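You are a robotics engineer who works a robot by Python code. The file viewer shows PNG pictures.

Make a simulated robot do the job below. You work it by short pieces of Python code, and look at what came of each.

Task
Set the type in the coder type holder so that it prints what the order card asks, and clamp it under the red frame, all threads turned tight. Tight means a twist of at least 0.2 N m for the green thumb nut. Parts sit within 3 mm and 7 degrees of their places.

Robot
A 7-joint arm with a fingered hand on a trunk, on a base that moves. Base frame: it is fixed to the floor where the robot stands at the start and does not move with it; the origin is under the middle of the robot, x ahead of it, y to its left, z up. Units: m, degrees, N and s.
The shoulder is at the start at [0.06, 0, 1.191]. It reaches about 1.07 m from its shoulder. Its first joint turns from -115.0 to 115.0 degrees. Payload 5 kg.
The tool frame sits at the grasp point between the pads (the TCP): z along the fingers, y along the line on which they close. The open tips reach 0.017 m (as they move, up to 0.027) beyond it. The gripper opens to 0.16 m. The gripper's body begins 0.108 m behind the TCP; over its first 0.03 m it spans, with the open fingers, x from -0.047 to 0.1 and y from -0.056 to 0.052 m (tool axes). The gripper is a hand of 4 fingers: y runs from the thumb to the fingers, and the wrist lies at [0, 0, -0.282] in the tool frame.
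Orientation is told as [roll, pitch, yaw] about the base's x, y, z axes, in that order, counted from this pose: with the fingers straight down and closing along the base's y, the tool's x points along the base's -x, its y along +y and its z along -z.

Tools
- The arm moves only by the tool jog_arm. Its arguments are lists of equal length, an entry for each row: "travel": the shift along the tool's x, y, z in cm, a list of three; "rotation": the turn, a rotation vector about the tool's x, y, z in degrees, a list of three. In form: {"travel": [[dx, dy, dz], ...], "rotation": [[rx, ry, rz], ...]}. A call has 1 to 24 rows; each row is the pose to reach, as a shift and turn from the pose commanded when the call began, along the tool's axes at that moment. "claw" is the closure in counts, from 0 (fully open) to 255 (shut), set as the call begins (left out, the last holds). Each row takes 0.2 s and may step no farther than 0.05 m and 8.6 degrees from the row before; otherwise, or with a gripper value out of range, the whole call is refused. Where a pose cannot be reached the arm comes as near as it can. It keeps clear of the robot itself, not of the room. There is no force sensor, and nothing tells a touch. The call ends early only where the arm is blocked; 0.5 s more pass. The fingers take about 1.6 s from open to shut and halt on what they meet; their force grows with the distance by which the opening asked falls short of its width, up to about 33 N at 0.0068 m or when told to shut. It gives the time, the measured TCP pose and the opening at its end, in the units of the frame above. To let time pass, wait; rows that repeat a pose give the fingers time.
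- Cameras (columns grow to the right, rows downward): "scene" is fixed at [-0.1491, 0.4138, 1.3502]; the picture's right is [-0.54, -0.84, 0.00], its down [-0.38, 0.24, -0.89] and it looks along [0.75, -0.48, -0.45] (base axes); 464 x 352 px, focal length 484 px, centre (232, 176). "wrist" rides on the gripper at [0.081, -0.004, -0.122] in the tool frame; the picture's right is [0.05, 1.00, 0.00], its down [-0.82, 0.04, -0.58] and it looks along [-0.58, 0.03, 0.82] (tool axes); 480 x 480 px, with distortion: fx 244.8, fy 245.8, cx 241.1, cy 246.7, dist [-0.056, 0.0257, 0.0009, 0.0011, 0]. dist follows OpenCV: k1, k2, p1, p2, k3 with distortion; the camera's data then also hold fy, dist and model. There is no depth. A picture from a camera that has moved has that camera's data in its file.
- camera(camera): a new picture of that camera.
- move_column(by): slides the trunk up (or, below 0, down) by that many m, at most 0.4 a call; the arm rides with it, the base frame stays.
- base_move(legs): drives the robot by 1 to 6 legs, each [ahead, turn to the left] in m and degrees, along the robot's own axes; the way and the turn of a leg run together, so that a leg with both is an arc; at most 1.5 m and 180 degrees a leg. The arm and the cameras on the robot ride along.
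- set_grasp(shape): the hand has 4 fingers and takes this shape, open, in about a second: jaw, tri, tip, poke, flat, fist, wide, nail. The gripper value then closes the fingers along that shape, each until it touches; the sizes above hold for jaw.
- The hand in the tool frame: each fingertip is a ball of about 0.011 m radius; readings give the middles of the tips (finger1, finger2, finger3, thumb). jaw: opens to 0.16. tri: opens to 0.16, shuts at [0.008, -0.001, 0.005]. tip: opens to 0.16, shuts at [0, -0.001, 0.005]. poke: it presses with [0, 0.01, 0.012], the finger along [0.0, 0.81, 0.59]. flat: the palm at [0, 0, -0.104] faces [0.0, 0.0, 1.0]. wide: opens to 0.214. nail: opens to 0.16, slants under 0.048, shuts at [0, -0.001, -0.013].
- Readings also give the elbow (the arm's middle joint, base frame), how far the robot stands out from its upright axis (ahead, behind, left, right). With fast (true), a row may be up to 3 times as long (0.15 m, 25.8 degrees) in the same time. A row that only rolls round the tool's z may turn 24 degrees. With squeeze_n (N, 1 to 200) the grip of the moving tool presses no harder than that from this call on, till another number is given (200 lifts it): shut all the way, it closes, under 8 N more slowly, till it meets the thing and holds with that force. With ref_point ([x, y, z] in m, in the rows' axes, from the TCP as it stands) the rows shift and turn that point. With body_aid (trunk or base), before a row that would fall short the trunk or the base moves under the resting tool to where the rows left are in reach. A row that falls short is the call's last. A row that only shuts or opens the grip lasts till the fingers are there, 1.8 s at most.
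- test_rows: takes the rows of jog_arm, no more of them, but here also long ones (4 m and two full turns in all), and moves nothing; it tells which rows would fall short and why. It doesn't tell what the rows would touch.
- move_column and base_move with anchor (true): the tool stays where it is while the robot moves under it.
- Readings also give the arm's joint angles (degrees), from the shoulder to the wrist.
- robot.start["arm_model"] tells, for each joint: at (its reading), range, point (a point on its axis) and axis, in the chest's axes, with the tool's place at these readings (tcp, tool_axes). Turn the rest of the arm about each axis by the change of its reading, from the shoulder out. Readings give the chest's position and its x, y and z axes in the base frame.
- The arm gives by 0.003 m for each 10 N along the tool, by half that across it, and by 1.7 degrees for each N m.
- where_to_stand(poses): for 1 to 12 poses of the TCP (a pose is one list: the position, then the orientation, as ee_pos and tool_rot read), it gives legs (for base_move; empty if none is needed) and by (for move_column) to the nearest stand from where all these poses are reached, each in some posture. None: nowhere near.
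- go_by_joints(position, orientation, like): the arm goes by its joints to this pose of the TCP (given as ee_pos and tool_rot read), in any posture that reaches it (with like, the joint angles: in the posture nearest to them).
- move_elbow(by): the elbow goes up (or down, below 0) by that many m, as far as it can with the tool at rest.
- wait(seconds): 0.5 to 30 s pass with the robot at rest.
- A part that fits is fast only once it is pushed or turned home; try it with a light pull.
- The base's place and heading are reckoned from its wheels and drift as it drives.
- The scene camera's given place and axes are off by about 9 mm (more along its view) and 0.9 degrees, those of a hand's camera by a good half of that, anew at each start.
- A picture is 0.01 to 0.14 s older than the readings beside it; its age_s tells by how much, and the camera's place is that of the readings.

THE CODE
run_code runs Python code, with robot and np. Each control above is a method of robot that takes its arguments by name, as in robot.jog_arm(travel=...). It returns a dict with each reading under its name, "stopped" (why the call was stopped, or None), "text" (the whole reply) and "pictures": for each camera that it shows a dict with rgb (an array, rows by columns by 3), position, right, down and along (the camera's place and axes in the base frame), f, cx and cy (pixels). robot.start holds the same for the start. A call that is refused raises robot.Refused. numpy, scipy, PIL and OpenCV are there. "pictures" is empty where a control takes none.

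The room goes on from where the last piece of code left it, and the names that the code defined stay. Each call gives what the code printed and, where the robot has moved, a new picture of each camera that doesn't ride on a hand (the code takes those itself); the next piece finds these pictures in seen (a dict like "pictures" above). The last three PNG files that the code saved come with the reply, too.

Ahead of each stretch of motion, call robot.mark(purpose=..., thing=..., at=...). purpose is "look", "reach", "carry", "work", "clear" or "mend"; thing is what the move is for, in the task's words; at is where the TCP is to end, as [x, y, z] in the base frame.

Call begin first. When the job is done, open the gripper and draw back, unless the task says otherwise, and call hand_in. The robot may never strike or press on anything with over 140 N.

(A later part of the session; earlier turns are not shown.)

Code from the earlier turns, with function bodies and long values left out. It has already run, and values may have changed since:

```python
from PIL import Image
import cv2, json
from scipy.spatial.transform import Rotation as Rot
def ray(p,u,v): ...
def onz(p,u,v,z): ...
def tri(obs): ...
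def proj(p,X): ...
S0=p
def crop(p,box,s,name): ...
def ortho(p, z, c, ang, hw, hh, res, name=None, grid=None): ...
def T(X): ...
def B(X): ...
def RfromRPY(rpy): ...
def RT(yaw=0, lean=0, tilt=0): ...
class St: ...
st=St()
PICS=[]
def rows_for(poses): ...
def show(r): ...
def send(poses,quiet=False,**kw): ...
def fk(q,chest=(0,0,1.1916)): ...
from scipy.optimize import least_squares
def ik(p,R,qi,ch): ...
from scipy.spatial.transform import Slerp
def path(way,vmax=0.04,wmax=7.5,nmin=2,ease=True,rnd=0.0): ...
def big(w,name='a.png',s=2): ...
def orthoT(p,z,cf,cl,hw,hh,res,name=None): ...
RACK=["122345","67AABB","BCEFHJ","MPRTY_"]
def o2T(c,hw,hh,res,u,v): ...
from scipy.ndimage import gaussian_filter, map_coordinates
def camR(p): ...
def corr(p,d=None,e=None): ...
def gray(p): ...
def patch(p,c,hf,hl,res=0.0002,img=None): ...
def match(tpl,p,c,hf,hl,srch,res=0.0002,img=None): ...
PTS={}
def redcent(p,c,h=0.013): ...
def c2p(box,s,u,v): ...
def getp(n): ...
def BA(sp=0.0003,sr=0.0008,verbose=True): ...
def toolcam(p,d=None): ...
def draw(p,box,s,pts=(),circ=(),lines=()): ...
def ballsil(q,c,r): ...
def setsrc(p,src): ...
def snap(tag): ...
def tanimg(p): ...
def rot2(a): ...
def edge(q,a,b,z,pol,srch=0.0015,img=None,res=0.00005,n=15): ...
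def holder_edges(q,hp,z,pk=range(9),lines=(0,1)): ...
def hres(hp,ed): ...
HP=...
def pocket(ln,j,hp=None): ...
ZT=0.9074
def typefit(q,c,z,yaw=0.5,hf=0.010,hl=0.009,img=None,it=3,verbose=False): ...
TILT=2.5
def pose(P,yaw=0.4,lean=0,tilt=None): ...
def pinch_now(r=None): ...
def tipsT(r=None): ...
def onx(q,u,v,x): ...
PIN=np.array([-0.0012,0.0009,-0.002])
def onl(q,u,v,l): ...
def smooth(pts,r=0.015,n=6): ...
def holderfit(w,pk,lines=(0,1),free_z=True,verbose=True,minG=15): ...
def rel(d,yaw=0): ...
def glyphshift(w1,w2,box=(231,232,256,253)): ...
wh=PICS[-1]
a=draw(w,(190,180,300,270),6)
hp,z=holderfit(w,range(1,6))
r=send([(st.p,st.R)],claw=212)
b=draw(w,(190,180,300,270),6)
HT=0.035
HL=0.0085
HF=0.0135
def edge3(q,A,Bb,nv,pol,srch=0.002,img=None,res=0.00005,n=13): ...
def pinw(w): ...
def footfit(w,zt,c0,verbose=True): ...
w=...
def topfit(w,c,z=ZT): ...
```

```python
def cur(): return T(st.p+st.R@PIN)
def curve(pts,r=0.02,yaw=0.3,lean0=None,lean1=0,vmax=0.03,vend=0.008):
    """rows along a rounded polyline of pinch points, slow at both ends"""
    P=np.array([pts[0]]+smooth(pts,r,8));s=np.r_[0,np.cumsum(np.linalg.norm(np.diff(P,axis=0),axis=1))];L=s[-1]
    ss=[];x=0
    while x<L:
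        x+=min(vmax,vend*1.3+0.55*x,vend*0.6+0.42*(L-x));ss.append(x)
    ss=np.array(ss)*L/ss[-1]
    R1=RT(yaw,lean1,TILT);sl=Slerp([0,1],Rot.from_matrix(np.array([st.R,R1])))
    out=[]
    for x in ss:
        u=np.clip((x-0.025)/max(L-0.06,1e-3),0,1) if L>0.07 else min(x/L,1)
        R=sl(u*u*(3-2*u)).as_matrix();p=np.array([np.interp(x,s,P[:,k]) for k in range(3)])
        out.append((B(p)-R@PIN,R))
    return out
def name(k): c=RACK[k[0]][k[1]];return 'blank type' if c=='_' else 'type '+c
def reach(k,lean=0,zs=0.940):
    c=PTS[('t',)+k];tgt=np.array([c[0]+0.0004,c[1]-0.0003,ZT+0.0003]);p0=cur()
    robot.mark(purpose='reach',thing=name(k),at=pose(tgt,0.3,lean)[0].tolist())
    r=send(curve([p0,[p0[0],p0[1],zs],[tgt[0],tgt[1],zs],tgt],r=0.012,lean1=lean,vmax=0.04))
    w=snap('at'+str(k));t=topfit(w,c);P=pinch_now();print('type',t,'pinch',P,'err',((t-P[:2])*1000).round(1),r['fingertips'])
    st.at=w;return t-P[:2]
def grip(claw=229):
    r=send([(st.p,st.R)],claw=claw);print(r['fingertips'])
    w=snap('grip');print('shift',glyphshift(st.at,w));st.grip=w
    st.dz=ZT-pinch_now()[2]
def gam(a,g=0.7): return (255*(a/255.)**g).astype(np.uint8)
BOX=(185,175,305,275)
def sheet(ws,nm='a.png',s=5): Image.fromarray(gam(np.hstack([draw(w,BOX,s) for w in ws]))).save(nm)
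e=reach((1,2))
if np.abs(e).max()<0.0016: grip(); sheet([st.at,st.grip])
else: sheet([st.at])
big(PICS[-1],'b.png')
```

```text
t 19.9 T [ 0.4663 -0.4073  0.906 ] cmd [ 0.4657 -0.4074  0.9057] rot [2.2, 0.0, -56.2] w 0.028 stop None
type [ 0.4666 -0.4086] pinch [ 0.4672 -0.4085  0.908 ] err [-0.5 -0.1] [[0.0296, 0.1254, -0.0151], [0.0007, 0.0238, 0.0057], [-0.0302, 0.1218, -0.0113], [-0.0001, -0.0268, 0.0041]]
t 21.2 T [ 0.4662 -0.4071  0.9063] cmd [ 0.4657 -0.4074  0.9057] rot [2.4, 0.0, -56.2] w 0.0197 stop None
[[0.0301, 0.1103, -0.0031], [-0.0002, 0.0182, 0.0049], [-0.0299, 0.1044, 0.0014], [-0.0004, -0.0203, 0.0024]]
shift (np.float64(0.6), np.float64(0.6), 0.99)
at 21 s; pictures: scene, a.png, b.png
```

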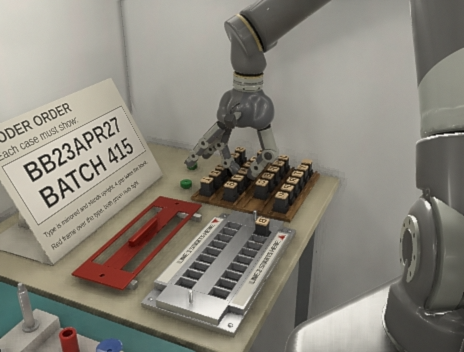

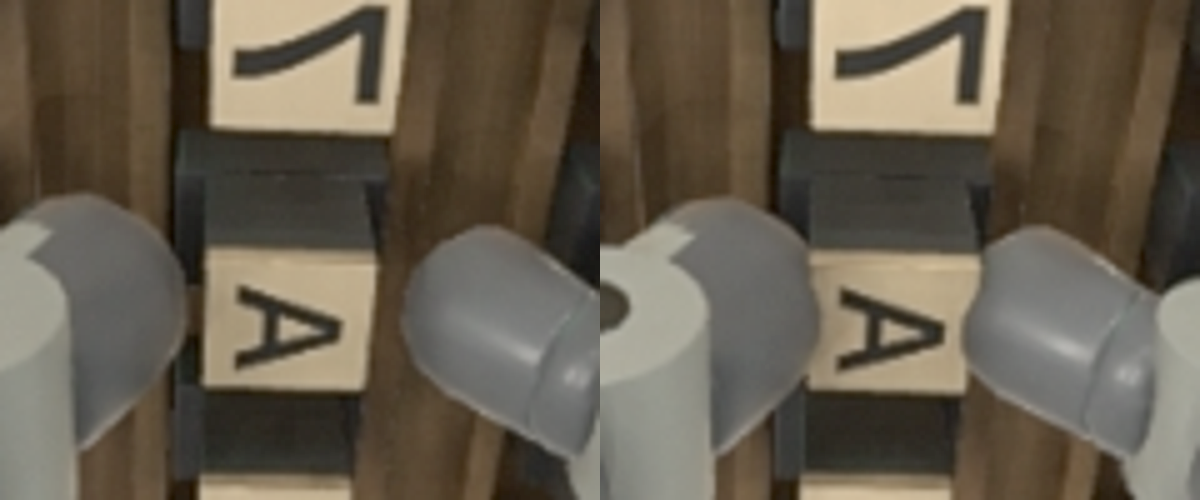

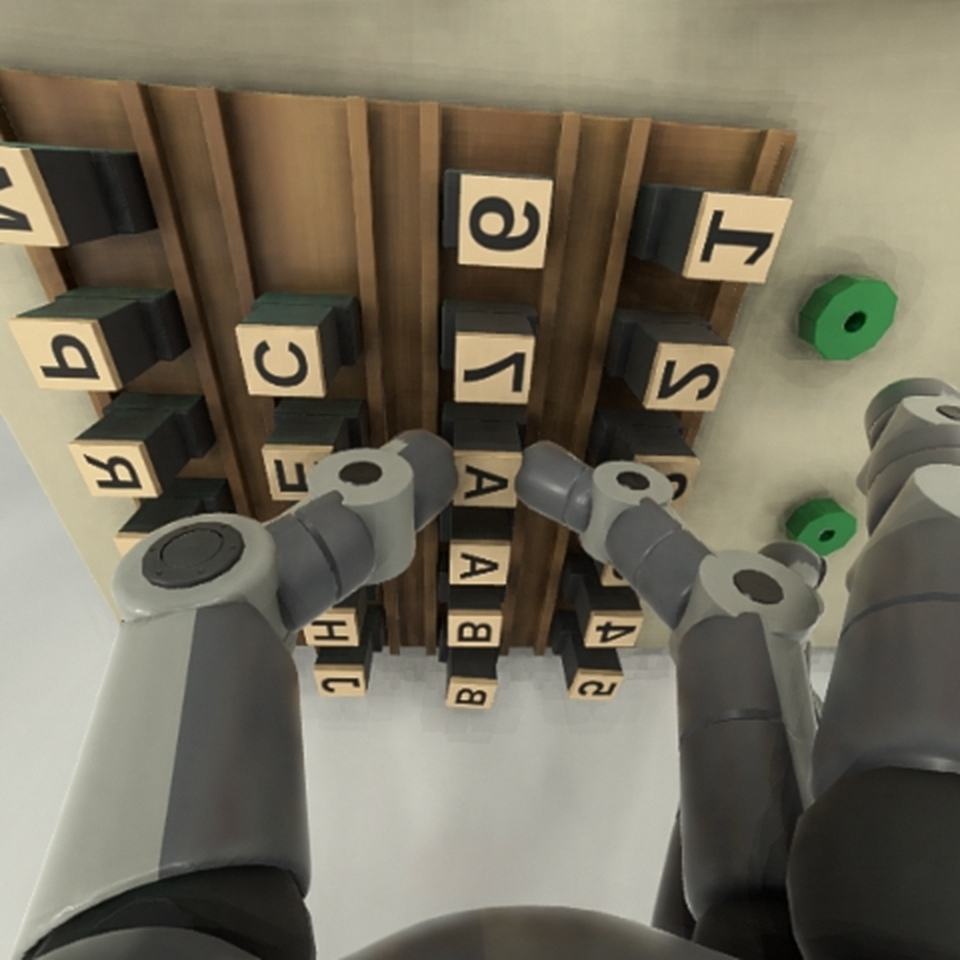

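```python
def bent():
    tr,ro=rows_for([(st.p,st.R)]); t=robot.test_rows(travel=tr,rotation=ro)
    return (np.array(t['fingertips at the last pose, as now bent (base frame)'])-st.p)@st.R
print(bent())
HP[:3]=[0.3829,-0.1471,0.27]
ZS=0.9085
def carry(k,ln,j,lean=0,zh=0.9265,zs=0.956,pre=None,**kw):
    pk=pocket(ln,j);p0=cur();tgt=np.array([pk[0]+0.0002,pk[1]+0.0005,zh-st.dz])
    robot.mark(purpose='carry',thing=name(k),at=pose([tgt[0],tgt[1],ZS],0.3,lean)[0].tolist())
    rows=curve([p0,[p0[0],p0[1],zs+0.004],[tgt[0],tgt[1],zs+0.004],tgt],r=0.014,lean1=lean,vmax=0.035,vend=0.009)
    r=send((pre or [])+rows,**kw);print(len(rows),r['fingertips'])
    return measure(ln,j)
def measure(ln,j,tag='hover'):
    w=snap(tag);st.hov=w;P=pinw(w);print('shift from grip',glyphshift(st.grip,w))
    c,yaw,wd,pl=footfit(w,P[2]+st.dz,P+[0,-0.0005,0])
    pks=range(j+1,min(9,j+6))
    try:
        hp,z=holderfit(w,pks);pk=pocket(ln,j,hp)
    except Exception as ex: print('no holder fit',ex);pk=pocket(ln,j)
    st.err=pk-c;print('pinch',P,'pocket',pk,'nominal',pocket(ln,j),'err mm',(st.err*1000).round(2))
    return st.err
carry((1,2),1,1);sheet([st.grip,st.hov])
```

```text
[[ 0.0305  0.1094 -0.0026]
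 [-0.0001  0.0178  0.0054]
 [-0.0297  0.1041  0.0012]
 [-0.0002 -0.0218  0.0037]]
t 24.1 T [ 0.3539 -0.2108  0.924 ] cmd [ 0.3548 -0.2112  0.9254] rot [2.4, 0.1, -56.2] w 0.0197 stop None
12 [[0.0295, 0.1002, 0.0027], [-0.0002, 0.0182, 0.0049], [-0.0297, 0.1053, 0.0008], [-0.0004, -0.0203, 0.0024]]
shift from grip (np.float64(0.2), np.float64(0.0), 0.99)
foot [ 0.3544 -0.2122] yaw 1.4 w 26.9 g [30, 30, 58, 74] plate dl -0.48 yaw 0.3
holder 34 [ 0.382  -0.1466  0.2292  0.8845] rms 0.071
pinch [ 0.3547 -0.212   0.926 ] pocket [ 0.3544 -0.2123] nominal [ 0.3554 -0.2129] err mm [-0.05 -0.07]
at 24 s; pictures: scene, a.png
```

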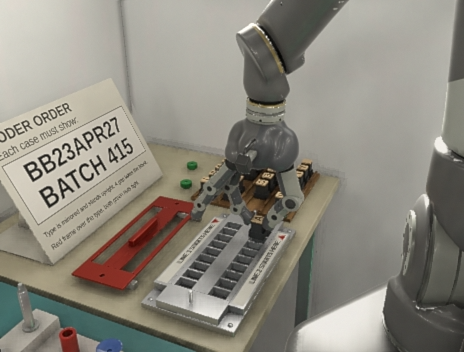

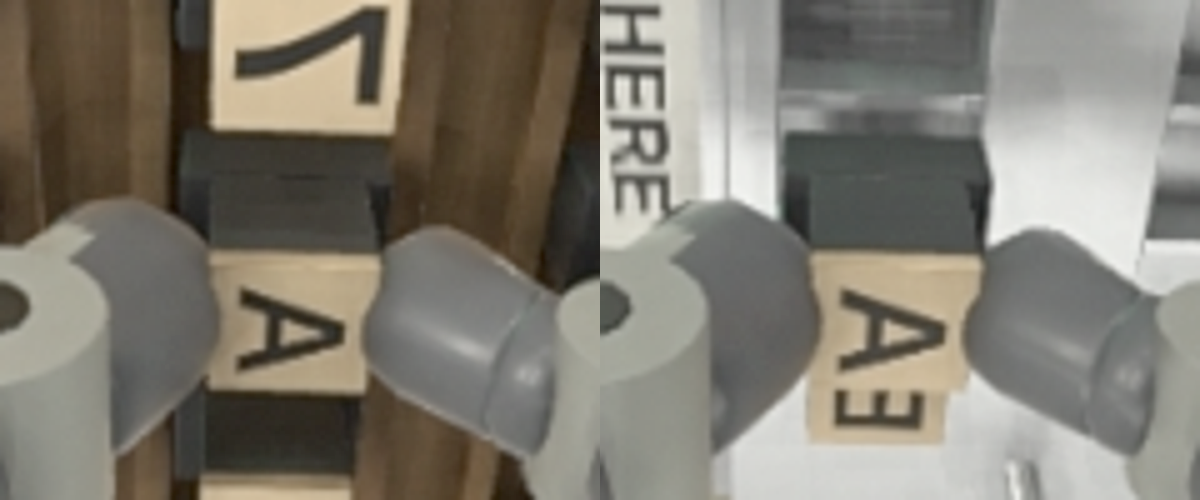

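```python
def insert(k,dyaw=0.0,zs=None):
    e=np.clip(st.err,-0.003,0.003);D=(ZS if zs is None else zs)-st.dz-cur()[2]
    fr=[0.12,0.35,0.65,0.9,1.0] if np.abs(e).max()>0.0005 else [0.3,0.62,0.9,1.0]
    rows=[]
    for x in fr:
        R=Rot.from_euler('z',dyaw,degrees=True).as_matrix()@st.R
        rows.append((B(cur()+[e[0],e[1],D*x])-R@PIN,R))
    r=send(rows);w=snap('seat');st.seat=w;sh=glyphshift(st.hov,w);print('seat',pinch_now(),'shift',sh)
    return abs(sh[0])<1.3 and abs(sh[1])<1.5 and sh[2]>0.85 and pinch_now()[2]<cur()[2]+0.002
def release(k):
    robot.mark(purpose='clear',thing=name(k),at=(st.p+[0,0,0.03]).tolist())
    r=send([(st.p,st.R)],claw=212);w=snap('rel');st.rel=w;print('rel shift',glyphshift(st.seat,w),'top',topfit(w,cur(),ZS))
ok=insert((1,2),-0.4);print(ok)
if ok: release((1,2));sheet([st.seat,st.rel])
else: sheet([st.seat])
```

```text
t 25.2 T [ 0.3544 -0.2101  0.907 ] cmd [ 0.3547 -0.2112  0.9074] rot [2.3, 0.1, -56.7] w 0.0198 stop None
seat [ 0.3553 -0.2113  0.909 ] shift (np.float64(0.2), np.float64(0.2), 0.99)
True
t 26.5 T [ 0.3546 -0.2102  0.9068] cmd [ 0.3547 -0.2112  0.9074] rot [2.4, 0.1, -56.7] w 0.0255 stop None
rel shift (np.float64(0.0), np.float64(0.2), 0.99) top [ 0.3571 -0.2119]
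at 26 s; pictures: scene, a.png
```

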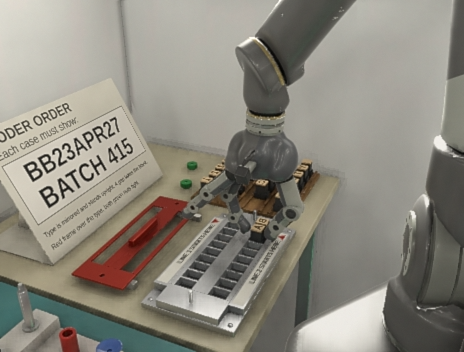

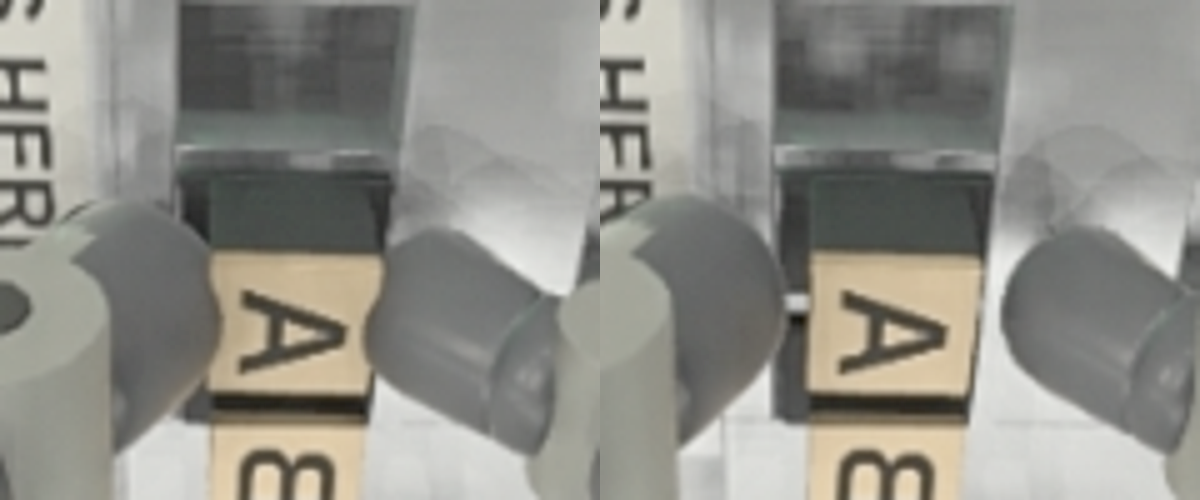

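```python
crop(PICS[3],(325,0,480,230),5,'a.png');crop(S0,(65,185,215,300),8,'b.png')
for n,uvs in ((1,[(302,0),(400,170),(497,335)]),(2,[(288,0),(400,186),(503,368)])):
    q=corr(PICS[n])
    for z in (0.06,0.08,0.1): print(n,z,[T(onz(q,u/2,v/2,z))[1].round(4) for u,v in uvs])
q=corr(PICS[1]);print([T(onz(q,u/2,v/2,0))[1].round(4) for u,v in [(318,0),(500,322)]])
crop(PICS[5],(0,140,110,175),10,'c.png')
```

```text
1 0.06 [np.float64(-0.5732), np.float64(-0.5709), np.float64(-0.5654)]
1 0.08 [np.float64(-0.5705), np.float64(-0.5682), np.float64(-0.5628)]
1 0.1 [np.float64(-0.5677), np.float64(-0.5655), np.float64(-0.5602)]
2 0.06 [np.float64(-0.5756), np.float64(-0.5692), np.float64(-0.5748)]
2 0.08 [np.float64(-0.5724), np.float64(-0.5662), np.float64(-0.5717)]
2 0.1 [np.float64(-0.5693), np.float64(-0.5632), np.float64(-0.5686)]
[np.float64(-0.5553), np.float64(-0.5504)]
at 26 s; pictures: a.png, b.png, c.png
```

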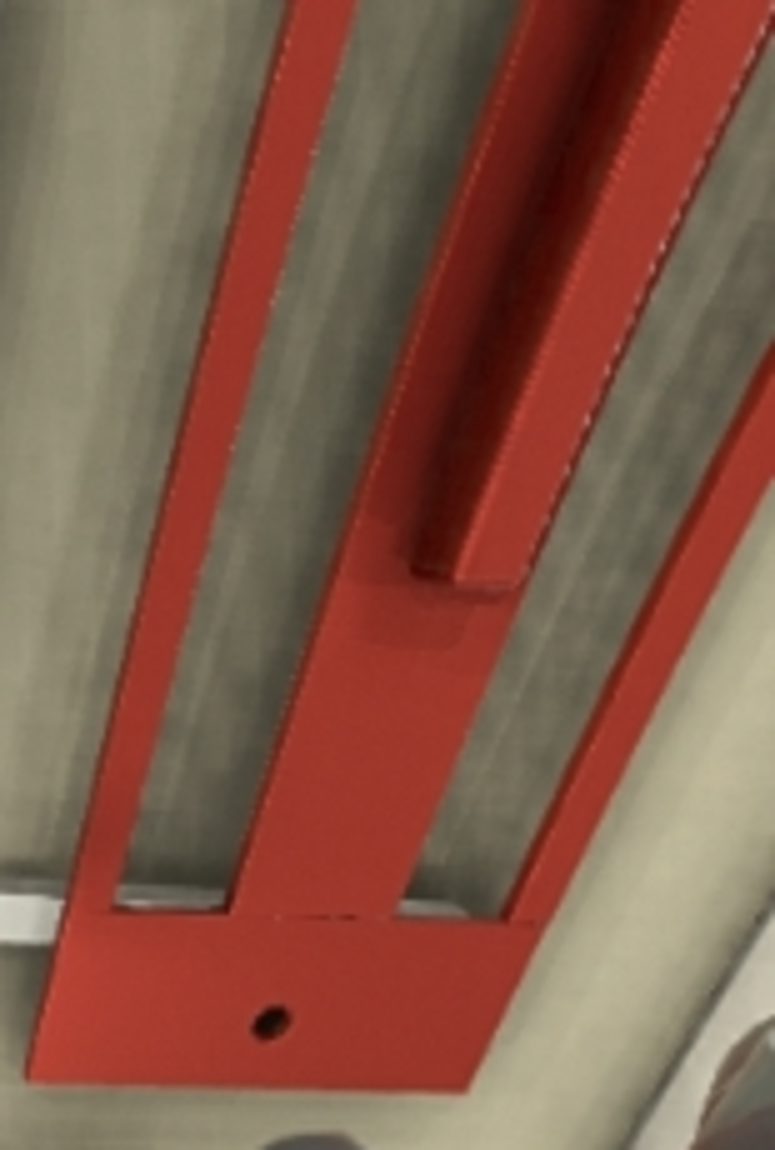

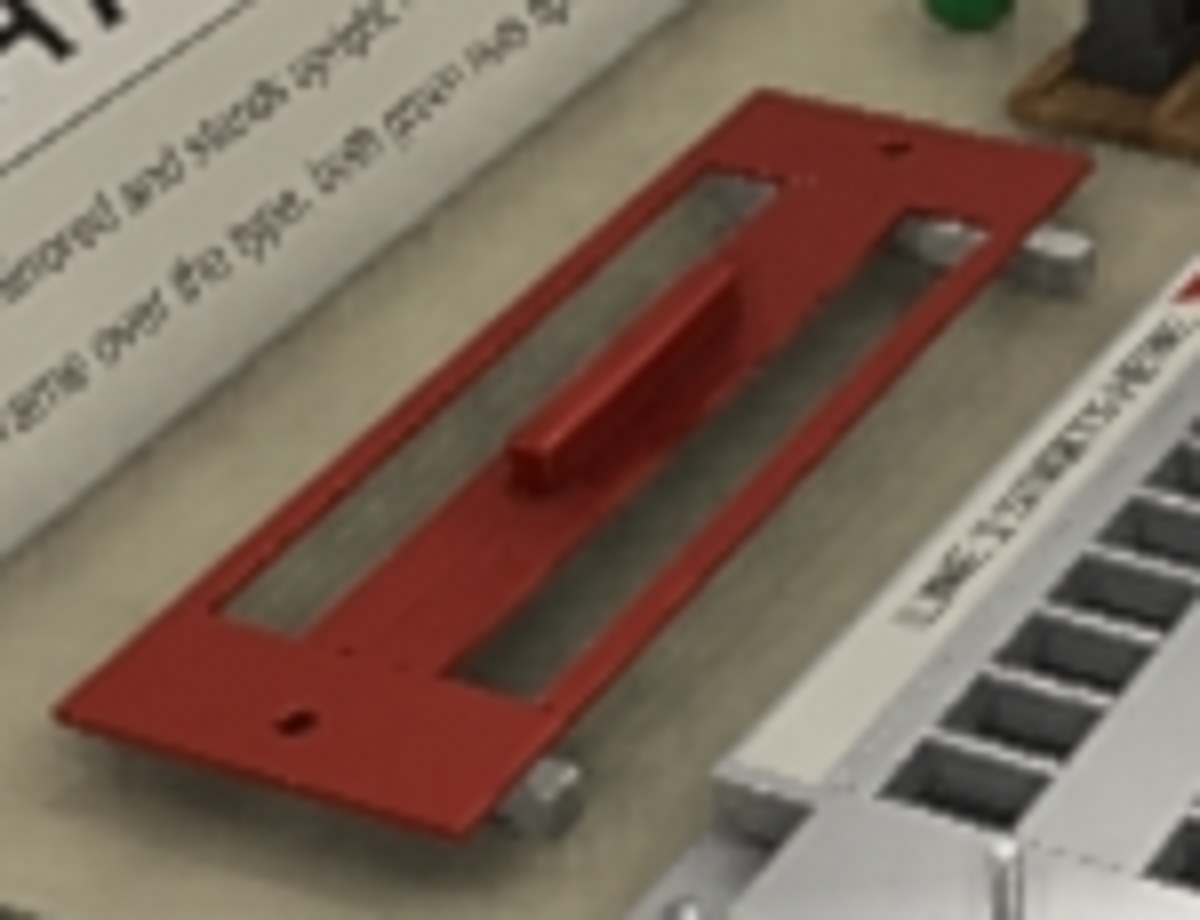

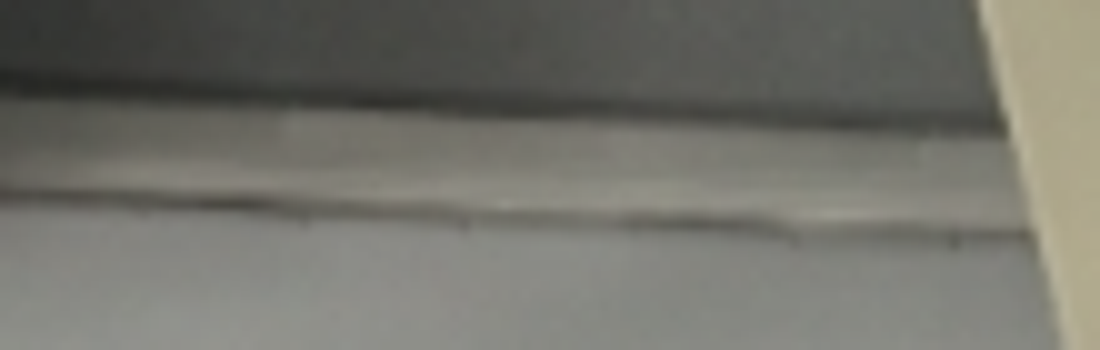

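```python
q3=corr(PICS[3]);sq=corr(S0)
for n,a,b in [('holeR',(271,1023),(896,149)),('cornerNearR',(30,1078),(1092,157)),('cornerFarR',(468,1092),(757,90)),('handleTopNear',(457,581),(738,268)),('winNear',(113,912),(990,226)),('winFar',(503,922),(706,166))]:
    X,e=tri([(q3,*c2p((325,0),5,*a)),(sq,*c2p((65,185),8,*b))]);print(n,T(X),np.round(e,4))
for z in (0.06,0.08,0.1):
    print(z,T(onz(corr(PICS[5]),*c2p((0,140),10,500,212),z)),T(onz(corr(PICS[5]),*c2p((0,140),10,500,113),0)),T(onz(corr(PICS[9]),20,190,z)))
```

```text
holeR [ 0.5506 -0.2707  0.8791] [0.0002 0.0002]
cornerNearR [ 0.5038 -0.2856  0.88  ] [0.0002 0.0002]
cornerFarR [ 0.5998 -0.2842  0.8779] [0.0001 0.0001]
handleTopNear [ 0.543  -0.1884  0.8928] [0.0001 0.0001]
winNear [ 0.5122 -0.2501  0.8775] [0.0005 0.0005]
winFar [ 0.5909 -0.2475  0.8766] [0.0005 0.0005]
0.06 [-0.3799 -0.5801  0.06  ] [-0.4099 -0.5565  0.    ] [-0.5227 -0.5913  0.06  ]
0.08 [-0.3644 -0.5738  0.08  ] [-0.4099 -0.5565  0.    ] [-0.5051 -0.5824  0.08  ]
0.1 [-0.3489 -0.5675  0.1   ] [-0.4099 -0.5565  0.    ] [-0.4875 -0.5736  0.1   ]
at 26 s; pictures: none, as the robot has not moved
```

```python
def fetch(k,ln,j,lean=0,lean_place=None):
    e=reach(k,lean)
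    if np.abs(e).max()>0.0018:
        print('off, not gripped');sheet([st.at]);return False
    st.grip=st.at;st.dz=ZT-0.5*(pinch_now()[2]+cur()[2])
    carry(k,ln,j,lean if lean_place is None else lean_place,pre=[(st.p.copy(),st.R.copy())],claw=229)
    sheet([st.at,st.hov]);return True
fetch((1,4),0,0);big(st.hov,'b.png')
```

```text
t 29.6 T [ 0.4665 -0.4765  0.9046] cmd [ 0.4658 -0.4757  0.9057] rot [2.4, 0.1, -56.7] w 0.0262 stop None
type [ 0.4672 -0.4765] pinch [ 0.4673 -0.4777  0.9066] err [-0.   1.2] [[0.0297, 0.1182, -0.0081], [0.0006, 0.0236, 0.0062], [-0.0299, 0.1243, -0.0149], [-0.0002, -0.0259, 0.0034]]
t 33.1 T [ 0.4098 -0.2317  0.9246] cmd [ 0.4105 -0.2328  0.9242] rot [2.4, 0.1, -56.7] w 0.0164 stop None
13 [[0.03, 0.1145, -0.0055], [0.0002, 0.0196, 0.0062], [-0.0296, 0.1128, -0.0064], [0.0, -0.0219, 0.0041]]
shift from grip (np.float64(-0.2), np.float64(-0.2), 0.82)
foot [ 0.4101 -0.2321] yaw 1.2 w 27.1 g [68, 58, 61, 67] plate dl -0.03 yaw -0.3
holder 34 [ 0.3824 -0.1463  0.2571  0.8858] rms 0.121
pinch [ 0.4106 -0.2329  0.9266] pocket [ 0.4106 -0.2337] nominal [ 0.4112 -0.2345] err mm [ 0.55 -1.65]
at 33 s; pictures: scene, a.png, b.png
```

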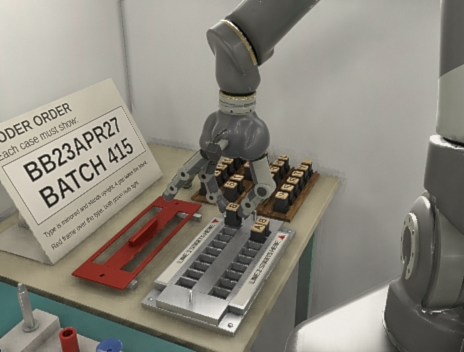

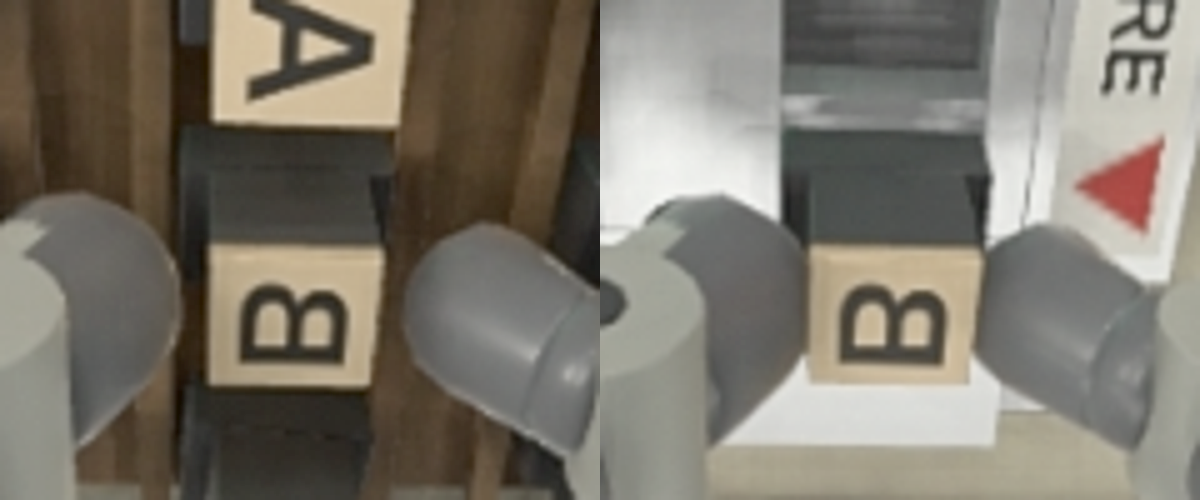

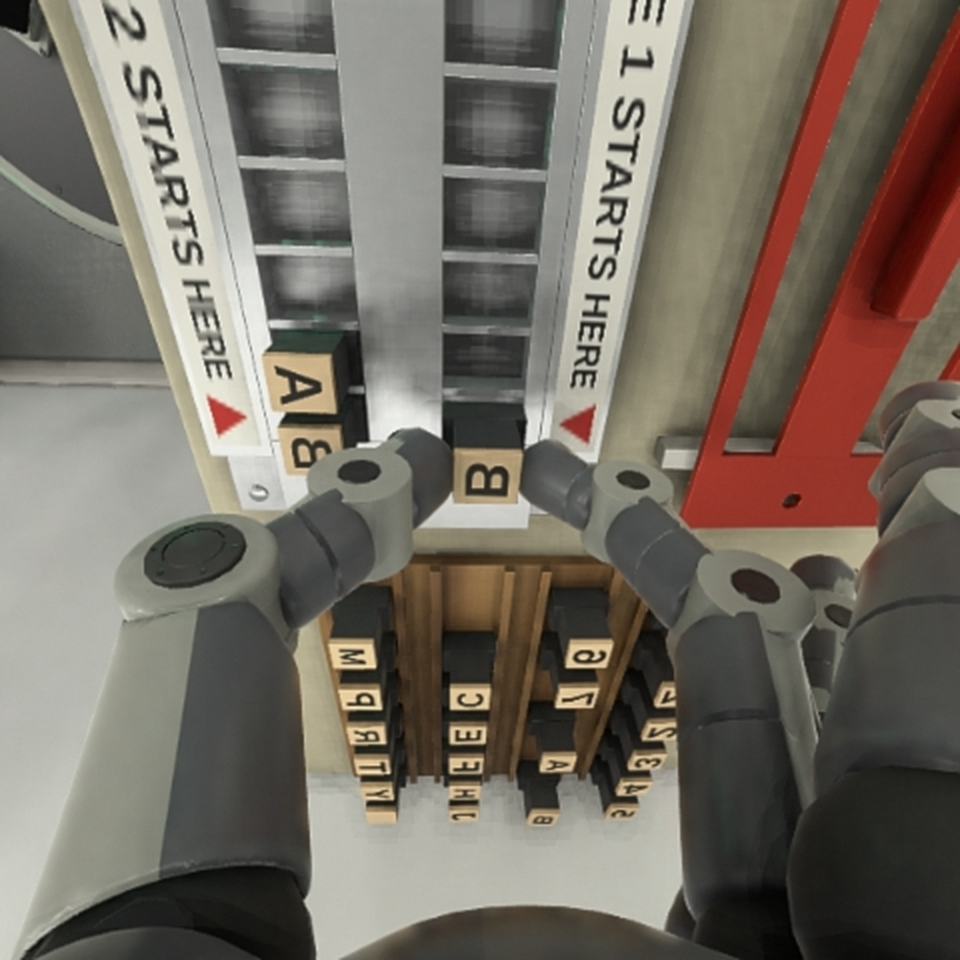

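```python
def place(k,dyaw=0):
    ok=insert(k,dyaw);print('ok',ok)
    if ok: release(k);sheet([st.seat,st.rel],'b.png')
    else: sheet([st.hov,st.seat],'b.png')
    return ok
place((1,4),-0.3)
```

```text
t 34.6 T [ 0.4104 -0.234   0.9068] cmd [ 0.4111 -0.2344  0.9062] rot [2.3, 0.1, -56.7] w 0.0171 stop None
seat [ 0.4113 -0.2352  0.9088] shift (np.float64(-0.6), np.float64(0.4), 0.99)
ok True
t 35.9 T [ 0.4108 -0.2341  0.9064] cmd [ 0.4111 -0.2344  0.9062] rot [2.4, 0.0, -56.6] w 0.0253 stop None
rel shift (np.float64(-1.2), np.float64(0.0), 0.99) top [ 0.4104 -0.2348]
at 36 s; pictures: scene, b.png
```

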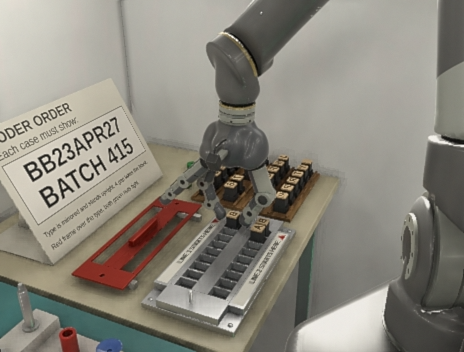

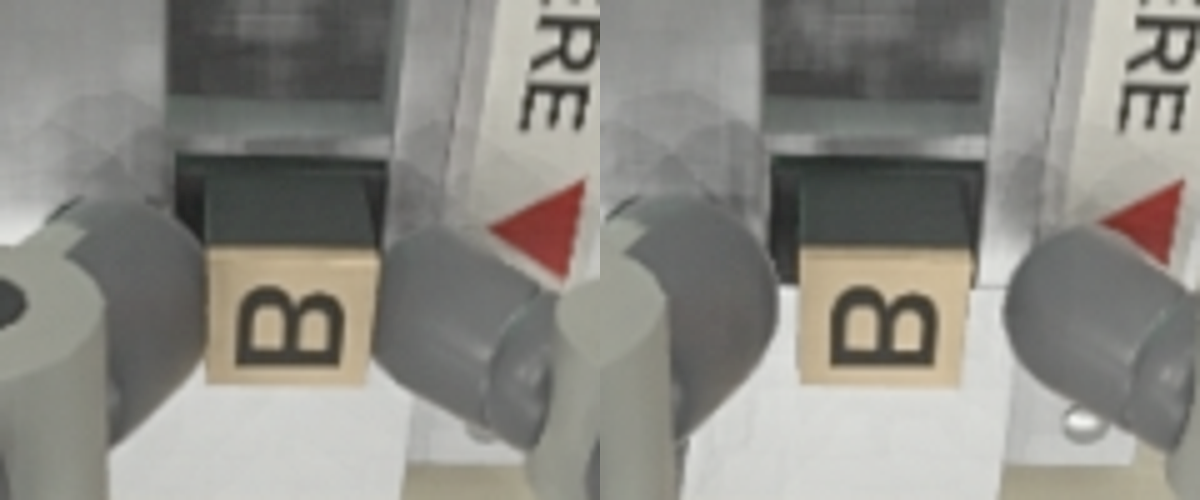

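```python
def reach(k,lean=0,zs=0.940,up=0.0):
    st.lo=0.006*np.sin(np.radians(lean))
    c=PTS[('t',)+k];tgt=np.array([c[0]+0.0002,c[1]+st.lo,ZT+0.0003+up]);p0=cur()
    robot.mark(purpose='reach',thing=name(k),at=pose(tgt,0.3,lean)[0].tolist())
    r=send(curve([p0,[p0[0],p0[1],zs],[tgt[0],tgt[1],zs],tgt],r=0.012,lean1=lean,vmax=0.04,yaw=0.1))
    w=snap('at'+str(k));t=topfit(w,c);P=pinch_now();e=t-P[:2]+[0,st.lo];print('type',t,'pinch',P,'err',(e*1000).round(1),r['fingertips'])
    st.at=w;st.off=t-P[:2];return e
def carry(k,ln,j,lean=0,zh=0.9265,zs=0.956,pre=None,**kw):
    pk=pocket(ln,j);p0=cur();tgt=np.array([pk[0]+0.0003,pk[1]-st.off[1],zh-st.dz])
    robot.mark(purpose='carry',thing=name(k),at=pose([tgt[0],tgt[1],ZS],0.3,lean)[0].tolist())
    rows=curve([p0,[p0[0],p0[1],zs+0.004],[tgt[0],tgt[1],zs+0.004],tgt],r=0.014,lean1=lean,vmax=0.035,vend=0.009,yaw=-0.1)
    r=send((pre or [])+rows,**kw);print(len(rows),r['fingertips'])
    return measure(ln,j)
def measure(ln,j,tag='hover'):
    w=snap(tag);st.hov=w;P=pinw(w);print('shift from grip',glyphshift(st.grip,w))
    c,yaw,wd,pl=footfit(w,P[2]+st.dz,P+[0,st.off[1],0]);st.foot=(c,yaw,wd,pl)
    pks=range(j+1,min(9,j+6))
    try:
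        hp,z=holderfit(w,pks);pk=pocket(ln,j,hp)
    except Exception as ex: print('no holder fit',ex);pk=pocket(ln,j)
    st.err=pk-c;print('pinch',P,'pocket',pk,'nominal',pocket(ln,j),'err mm',(st.err*1000).round(2))
    return st.err
def fetch(k,ln,j,lean=0,up=0.0):
    e=reach(k,lean,up=up)
    if np.abs(e).max()>0.002:
        print('off, not gripped');sheet([st.at]);return False
    st.grip=st.at;st.dz=ZT-0.5*(pinch_now()[2]+cur()[2])
    carry(k,ln,j,lean,pre=[(st.p.copy(),st.R.copy())],claw=230)
    sheet([st.at,st.hov]);return True
fetch((1,5),0,1,lean=10,up=0.0008);big(st.at,'b.png');print(st.last['joint angles'])
```

```text
t 38.9 T [ 0.4661 -0.5168  0.9066] cmd [ 0.4657 -0.5175  0.9063] rot [2.7, -9.6, -57.1] w 0.0253 stop None
type [ 0.4701 -0.5183] pinch [ 0.4669 -0.5176  0.9088] err [3.2 0.4] [[0.03, 0.1224, -0.0121], [-0.0003, 0.0237, 0.0066], [-0.0295, 0.1237, -0.0149], [-0.0003, -0.026, 0.0044]]
off, not gripped
[37.6, 36.8, 33.3, 90.4, -47.7, 61.5, -43.0]
at 39 s; pictures: scene, a.png, b.png
```

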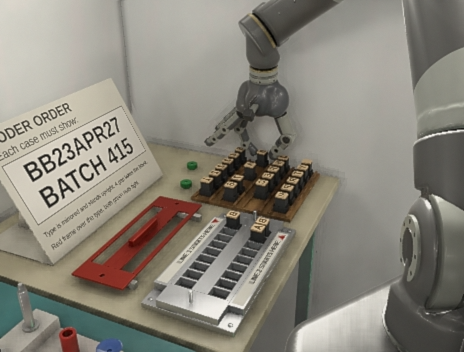

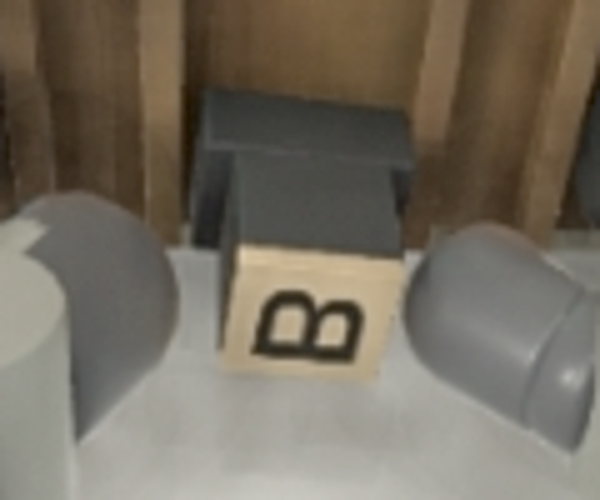

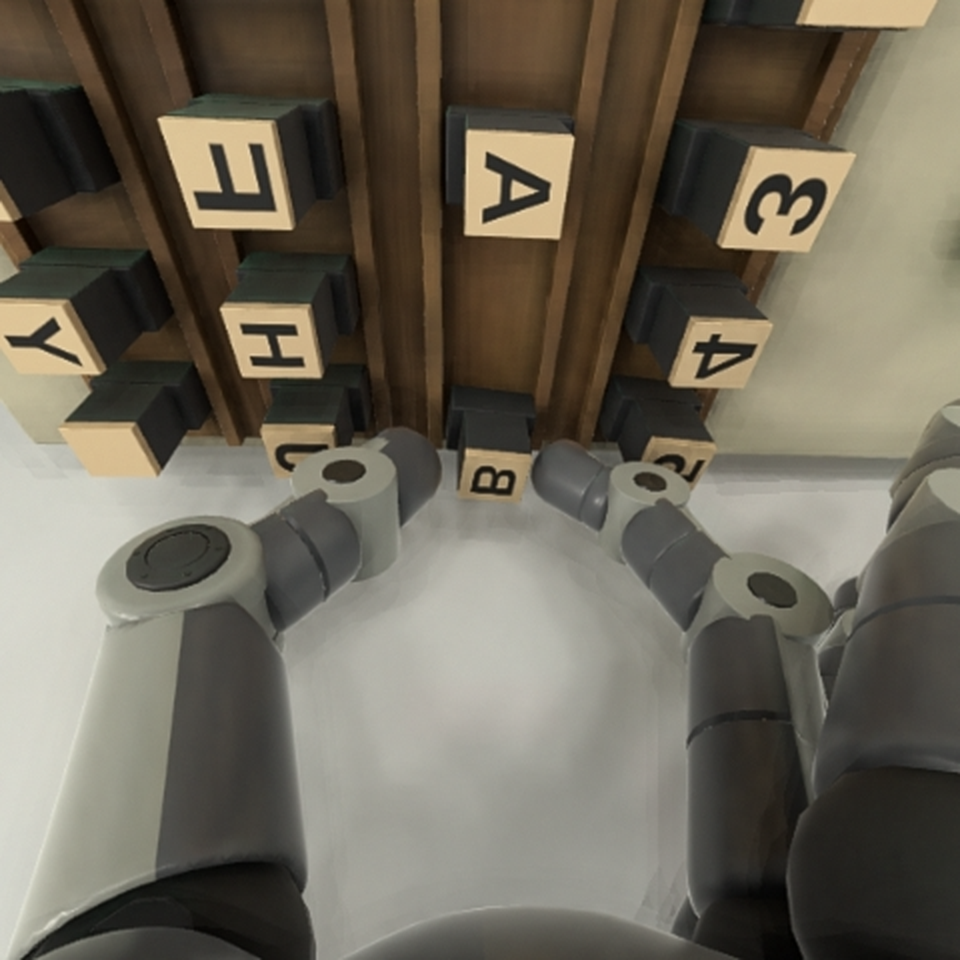

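```python
print([(i,p['tag']) for i,p in enumerate(PICS)])
idx=[5,13]+[i for i,p in enumerate(PICS) if p['tag'] in ("at(1, 4)","at(1, 5)")]
Image.fromarray(gam(np.hstack([orthoT(corr(PICS[i]),ZT,0.466,-0.505,0.03,0.075,0.00015) for i in idx]))).save('a.png')
Image.fromarray(gam(draw(PICS[-1],(205,180,290,265),12))).save('b.png')
```

```text
[(0, 'start'), (1, 'tipopen'), (2, 'low'), (3, 'over1'), (4, 'overB'), (5, 'overB2'), (6, 'preB'), (7, 'atB'), (8, 'gripB'), (9, 'hoverB'), (10, 'inB'), (11, 'seatB'), (12, 'relB'), (13, 'at(1, 2)'), (14, 'grip'), (15, 'hover'), (16, 'seat'), (17, 'rel'), (18, 'at(1, 4)'), (19, 'hover'), (20, 'seat'), (21, 'rel'), (22, 'at(1, 5)')]
at 39 s; pictures: a.png, b.png
```

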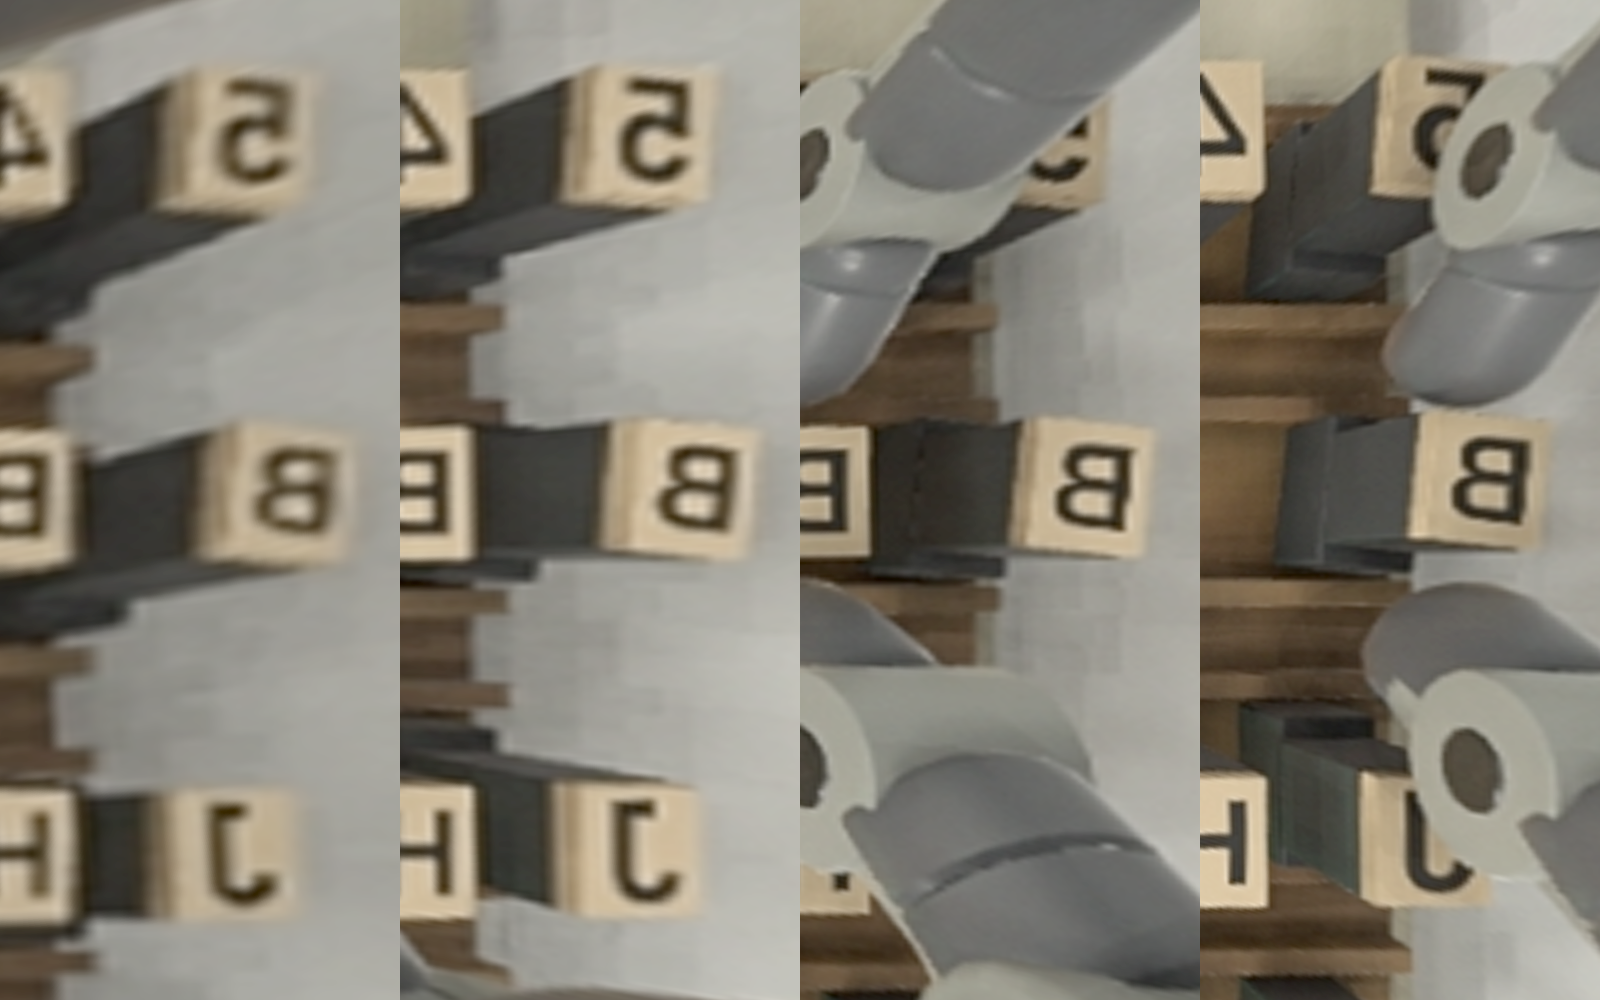

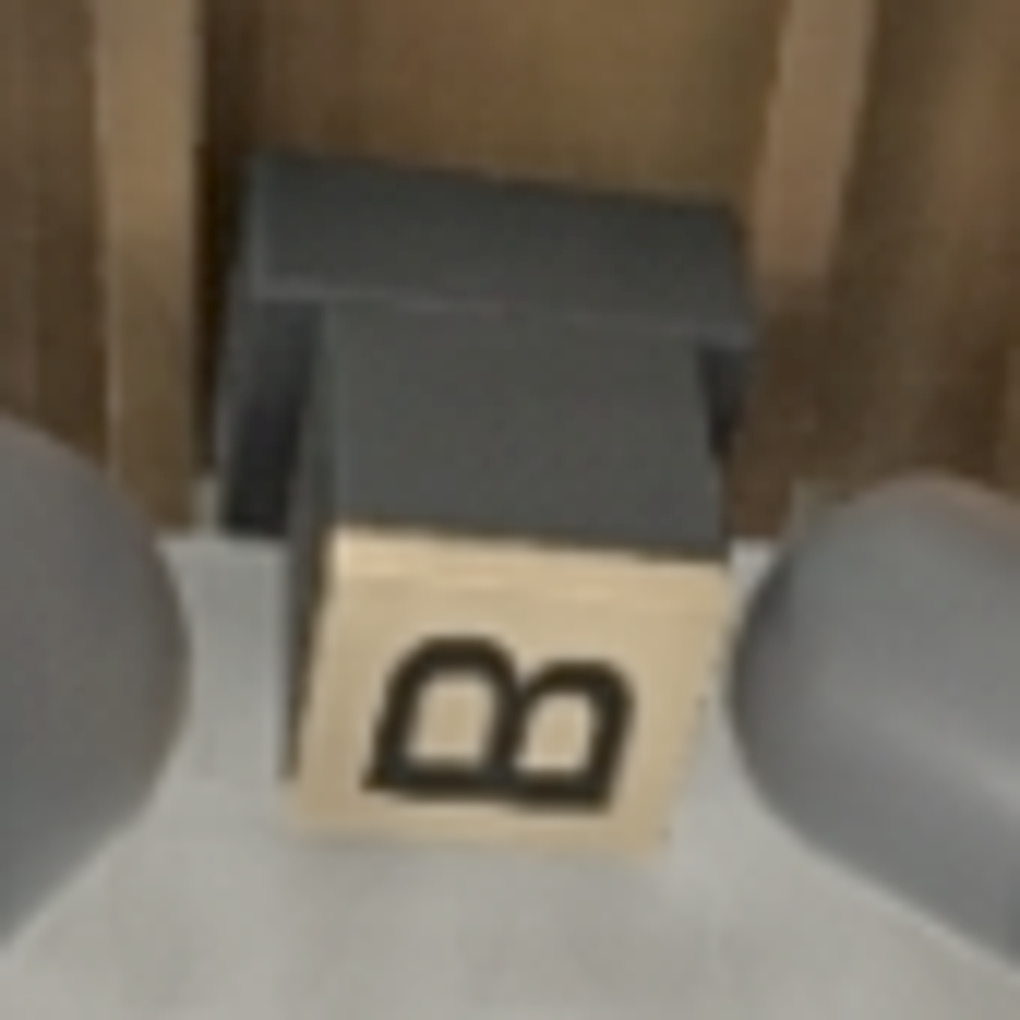

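```python
def pnp(w,box,s,cs,x0):
    q=corr(w);M={'bl':(-HF,HL,-HT),'br':(HF,HL,-HT),'sl':(-HF,HL,-0.0215),'sr':(HF,HL,-0.0215),'pl':(-.0098,HL,-.003),'pr':(.0098,HL,-.003),'fl':(-.0098,-HL,0),'fr':(.0098,-HL,0)}
    X=np.array([M[k] for k in cs]);uv=np.array([c2p(box,s,*v) for v in cs.values()])
    f=lambda x:np.r_[(proj(q,B(x[:3]+Rot.from_rotvec(np.radians(x[3:])).apply(X)))-uv).ravel()/.4,(x[2]-x0[2])/0.0005,x[3:5]/5]
    s_=least_squares(f,np.r_[x0,0,0,0],x_scale=[1e-3]*3+[1]*3);print(s_.x,np.abs(s_.fun).max());return s_.x
x=pnp(PICS[-1],(205,180),12,dict(bl=(255,152),br=(735,207),sl=(250,297),sr=(752,335),pl=(335,525),pr=(728,560),fl=(292,820),fr=(660,850)),np.array([0.468,-0.519,ZT]))
def footfit(w,zt,c0,verbose=True,yaw=0.):
    q=corr(w);c=np.array(c0[:2],float);zb=zt-HT
    im=np.minimum(gray(w),np.median(gray(w)[205:225,232:252])+55)
    for it in range(4):
        Rm=rot2(yaw);sr=0.0025 if it==0 else 0.0012
        P=lambda a,b,z:np.r_[c+Rm@[a,b],z];nf=np.r_[Rm[:,0],0];nl=np.r_[Rm[:,1],0]
        a=edge3(q,P(-0.012,HL,zb),P(-0.001,HL,zb),nl,1,sr,im);b=edge3(q,P(0.001,HL,zb),P(0.012,HL,zb),nl,1,sr,im)
        c=c+nl[:2]*(a[0]+b[0])/2
        L=edge3(q,P(-HF,HL,zb+.002),P(-HF,HL,zb+.009),-nf,1,sr,im);R_=edge3(q,P(HF,HL,zb+.002),P(HF,HL,zb+.009),nf,1,sr,im)
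        c=c+nf[:2]*(R_[0]-L[0])/2
        c=c+nl[:2]*HL;yaw+=np.degrees((b[0]-a[0])/0.013);c=c-rot2(yaw)[:,1]*HL
    red=w['rgb'][...,0].astype(np.float32);Rm=rot2(yaw)
    pa=edge3(q,P(-0.008,HL,zt-.0032),P(-0.0005,HL,zt-.0032),nl,-1,0.003,red);pb=edge3(q,P(0.0005,HL,zt-.0032),P(0.008,HL,zt-.0032),nl,-1,0.003,red)
    py=yaw+np.degrees((pb[0]-pa[0])/0.0085)
    if verbose: print('foot',c,'yaw %.1f'%yaw,'w %.1f'%((2*HF+L[0]+R_[0])*1000),'g',[round(x[1]) for x in (a,b,L,R_)],'plate dl %.2f yaw %.1f'%((pa[0]+pb[0])*500,py))
    return c,yaw,2*HF+L[0]+R_[0],(pa[0]+pb[0])/2,py
for n in (9,15,19,22): footfit(PICS[n],pinw(PICS[n])[2] if n<22 else ZT,pinw(PICS[n]))
def measure(ln,j,tag='hover'):
    w=snap(tag);st.hov=w;P=pinw(w);print('shift from grip',glyphshift(st.grip,w))
    st.foot=footfit(w,P[2]+st.dz,P+[0,st.off[1],0]);c=st.foot[0]
    pks=range(j+1,min(9,j+6))
    try:
        hp,z=holderfit(w,pks);pk=pocket(ln,j,hp)
    except Exception as ex: print('no holder fit',ex);pk=pocket(ln,j)
    st.err=pk-c;print('pinch',P,'pocket',pk,'nominal',pocket(ln,j),'err mm',(st.err*1000).round(2))
    return st.err
```

```text
[ 0.4692 -0.518   0.9072 -0.3395  0.4118 -5.4196] 1.6906831489184526
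foot [ 0.3555 -0.2353] yaw 0.4 w 27.0 g [44, 45, 70, 73] plate dl -0.35 yaw -0.9
foot [ 0.3545 -0.2118] yaw 0.9 w 26.7 g [33, 30, 57, 76] plate dl -0.38 yaw 0.5
foot [ 0.4103 -0.2322] yaw 1.3 w 27.0 g [67, 55, 61, 67] plate dl -0.08 yaw -0.4
foot [ 0.4663 -0.5175] yaw -6.8 w 28.8 g [8, 18, 65, 1] plate dl -0.53 yaw -5.1
at 39 s; pictures: none, as the robot has not moved
```

```python
P=cur()+[0.0021,0.0004,0];R=RT(-2.0,10,TILT)
R=Rot.from_euler('z',-2.0,degrees=True).as_matrix()@st.R
r=send([(B(P)-R@PIN,R)]);st.at=st.grip=snap('at2');st.dz=ZT-0.5*(pinch_now()[2]+cur()[2]);st.off=np.array([0,-0.001])
def carry(k,ln,j,lean=0,zh=0.9265,zs=0.956,pre=None,yaw=-0.1,**kw):
    pk=pocket(ln,j);p0=cur();tgt=np.array([pk[0]+0.0003,pk[1]-st.off[1],zh-st.dz])
    robot.mark(purpose='carry',thing=name(k),at=pose([tgt[0],tgt[1],ZS],0.3,lean)[0].tolist())
    rows=curve([p0,[p0[0],p0[1],zs+0.004],[tgt[0],tgt[1],zs+0.004],tgt],r=0.014,lean1=lean,vmax=0.035,vend=0.009,yaw=yaw)
    r=send((pre or [])+rows,**kw);print(len(rows),r['fingertips'])
    return measure(ln,j)
carry((1,5),0,1,10,pre=[(st.p.copy(),st.R.copy())],yaw=2.0,claw=230)
sheet([st.at,st.hov],s=6)
```

```text
t 39.4 T [ 0.4671 -0.5174  0.9061] cmd [ 0.4678 -0.5171  0.9063] rot [2.3, -9.9, -59.0] w 0.0253 stop None
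t 43.3 T [ 0.4086 -0.212   0.9248] cmd [ 0.4105 -0.2108  0.9253] rot [2.3, -10.1, -55.1] w 0.0198 stop None
14 [[0.03, 0.1058, 0.0002], [0.0001, 0.0173, 0.0052], [-0.0297, 0.0939, 0.0037], [-0.0007, -0.0207, 0.0036]]
shift from grip (np.float64(0.6), np.float64(0.0), 0.98)
foot [ 0.4085 -0.2135] yaw -0.9 w 27.1 g [54, 51, 70, 77] plate dl -0.40 yaw -0.9
holder 14 [-0.325  -0.1494  0.2775  0.8849] rms 0.102
pinch [ 0.4094 -0.2128  0.927 ] pocket [-0.2968 -0.2149] nominal [ 0.411  -0.2126] err mm [-705.35   -1.41]
at 43 s; pictures: scene, a.png
```

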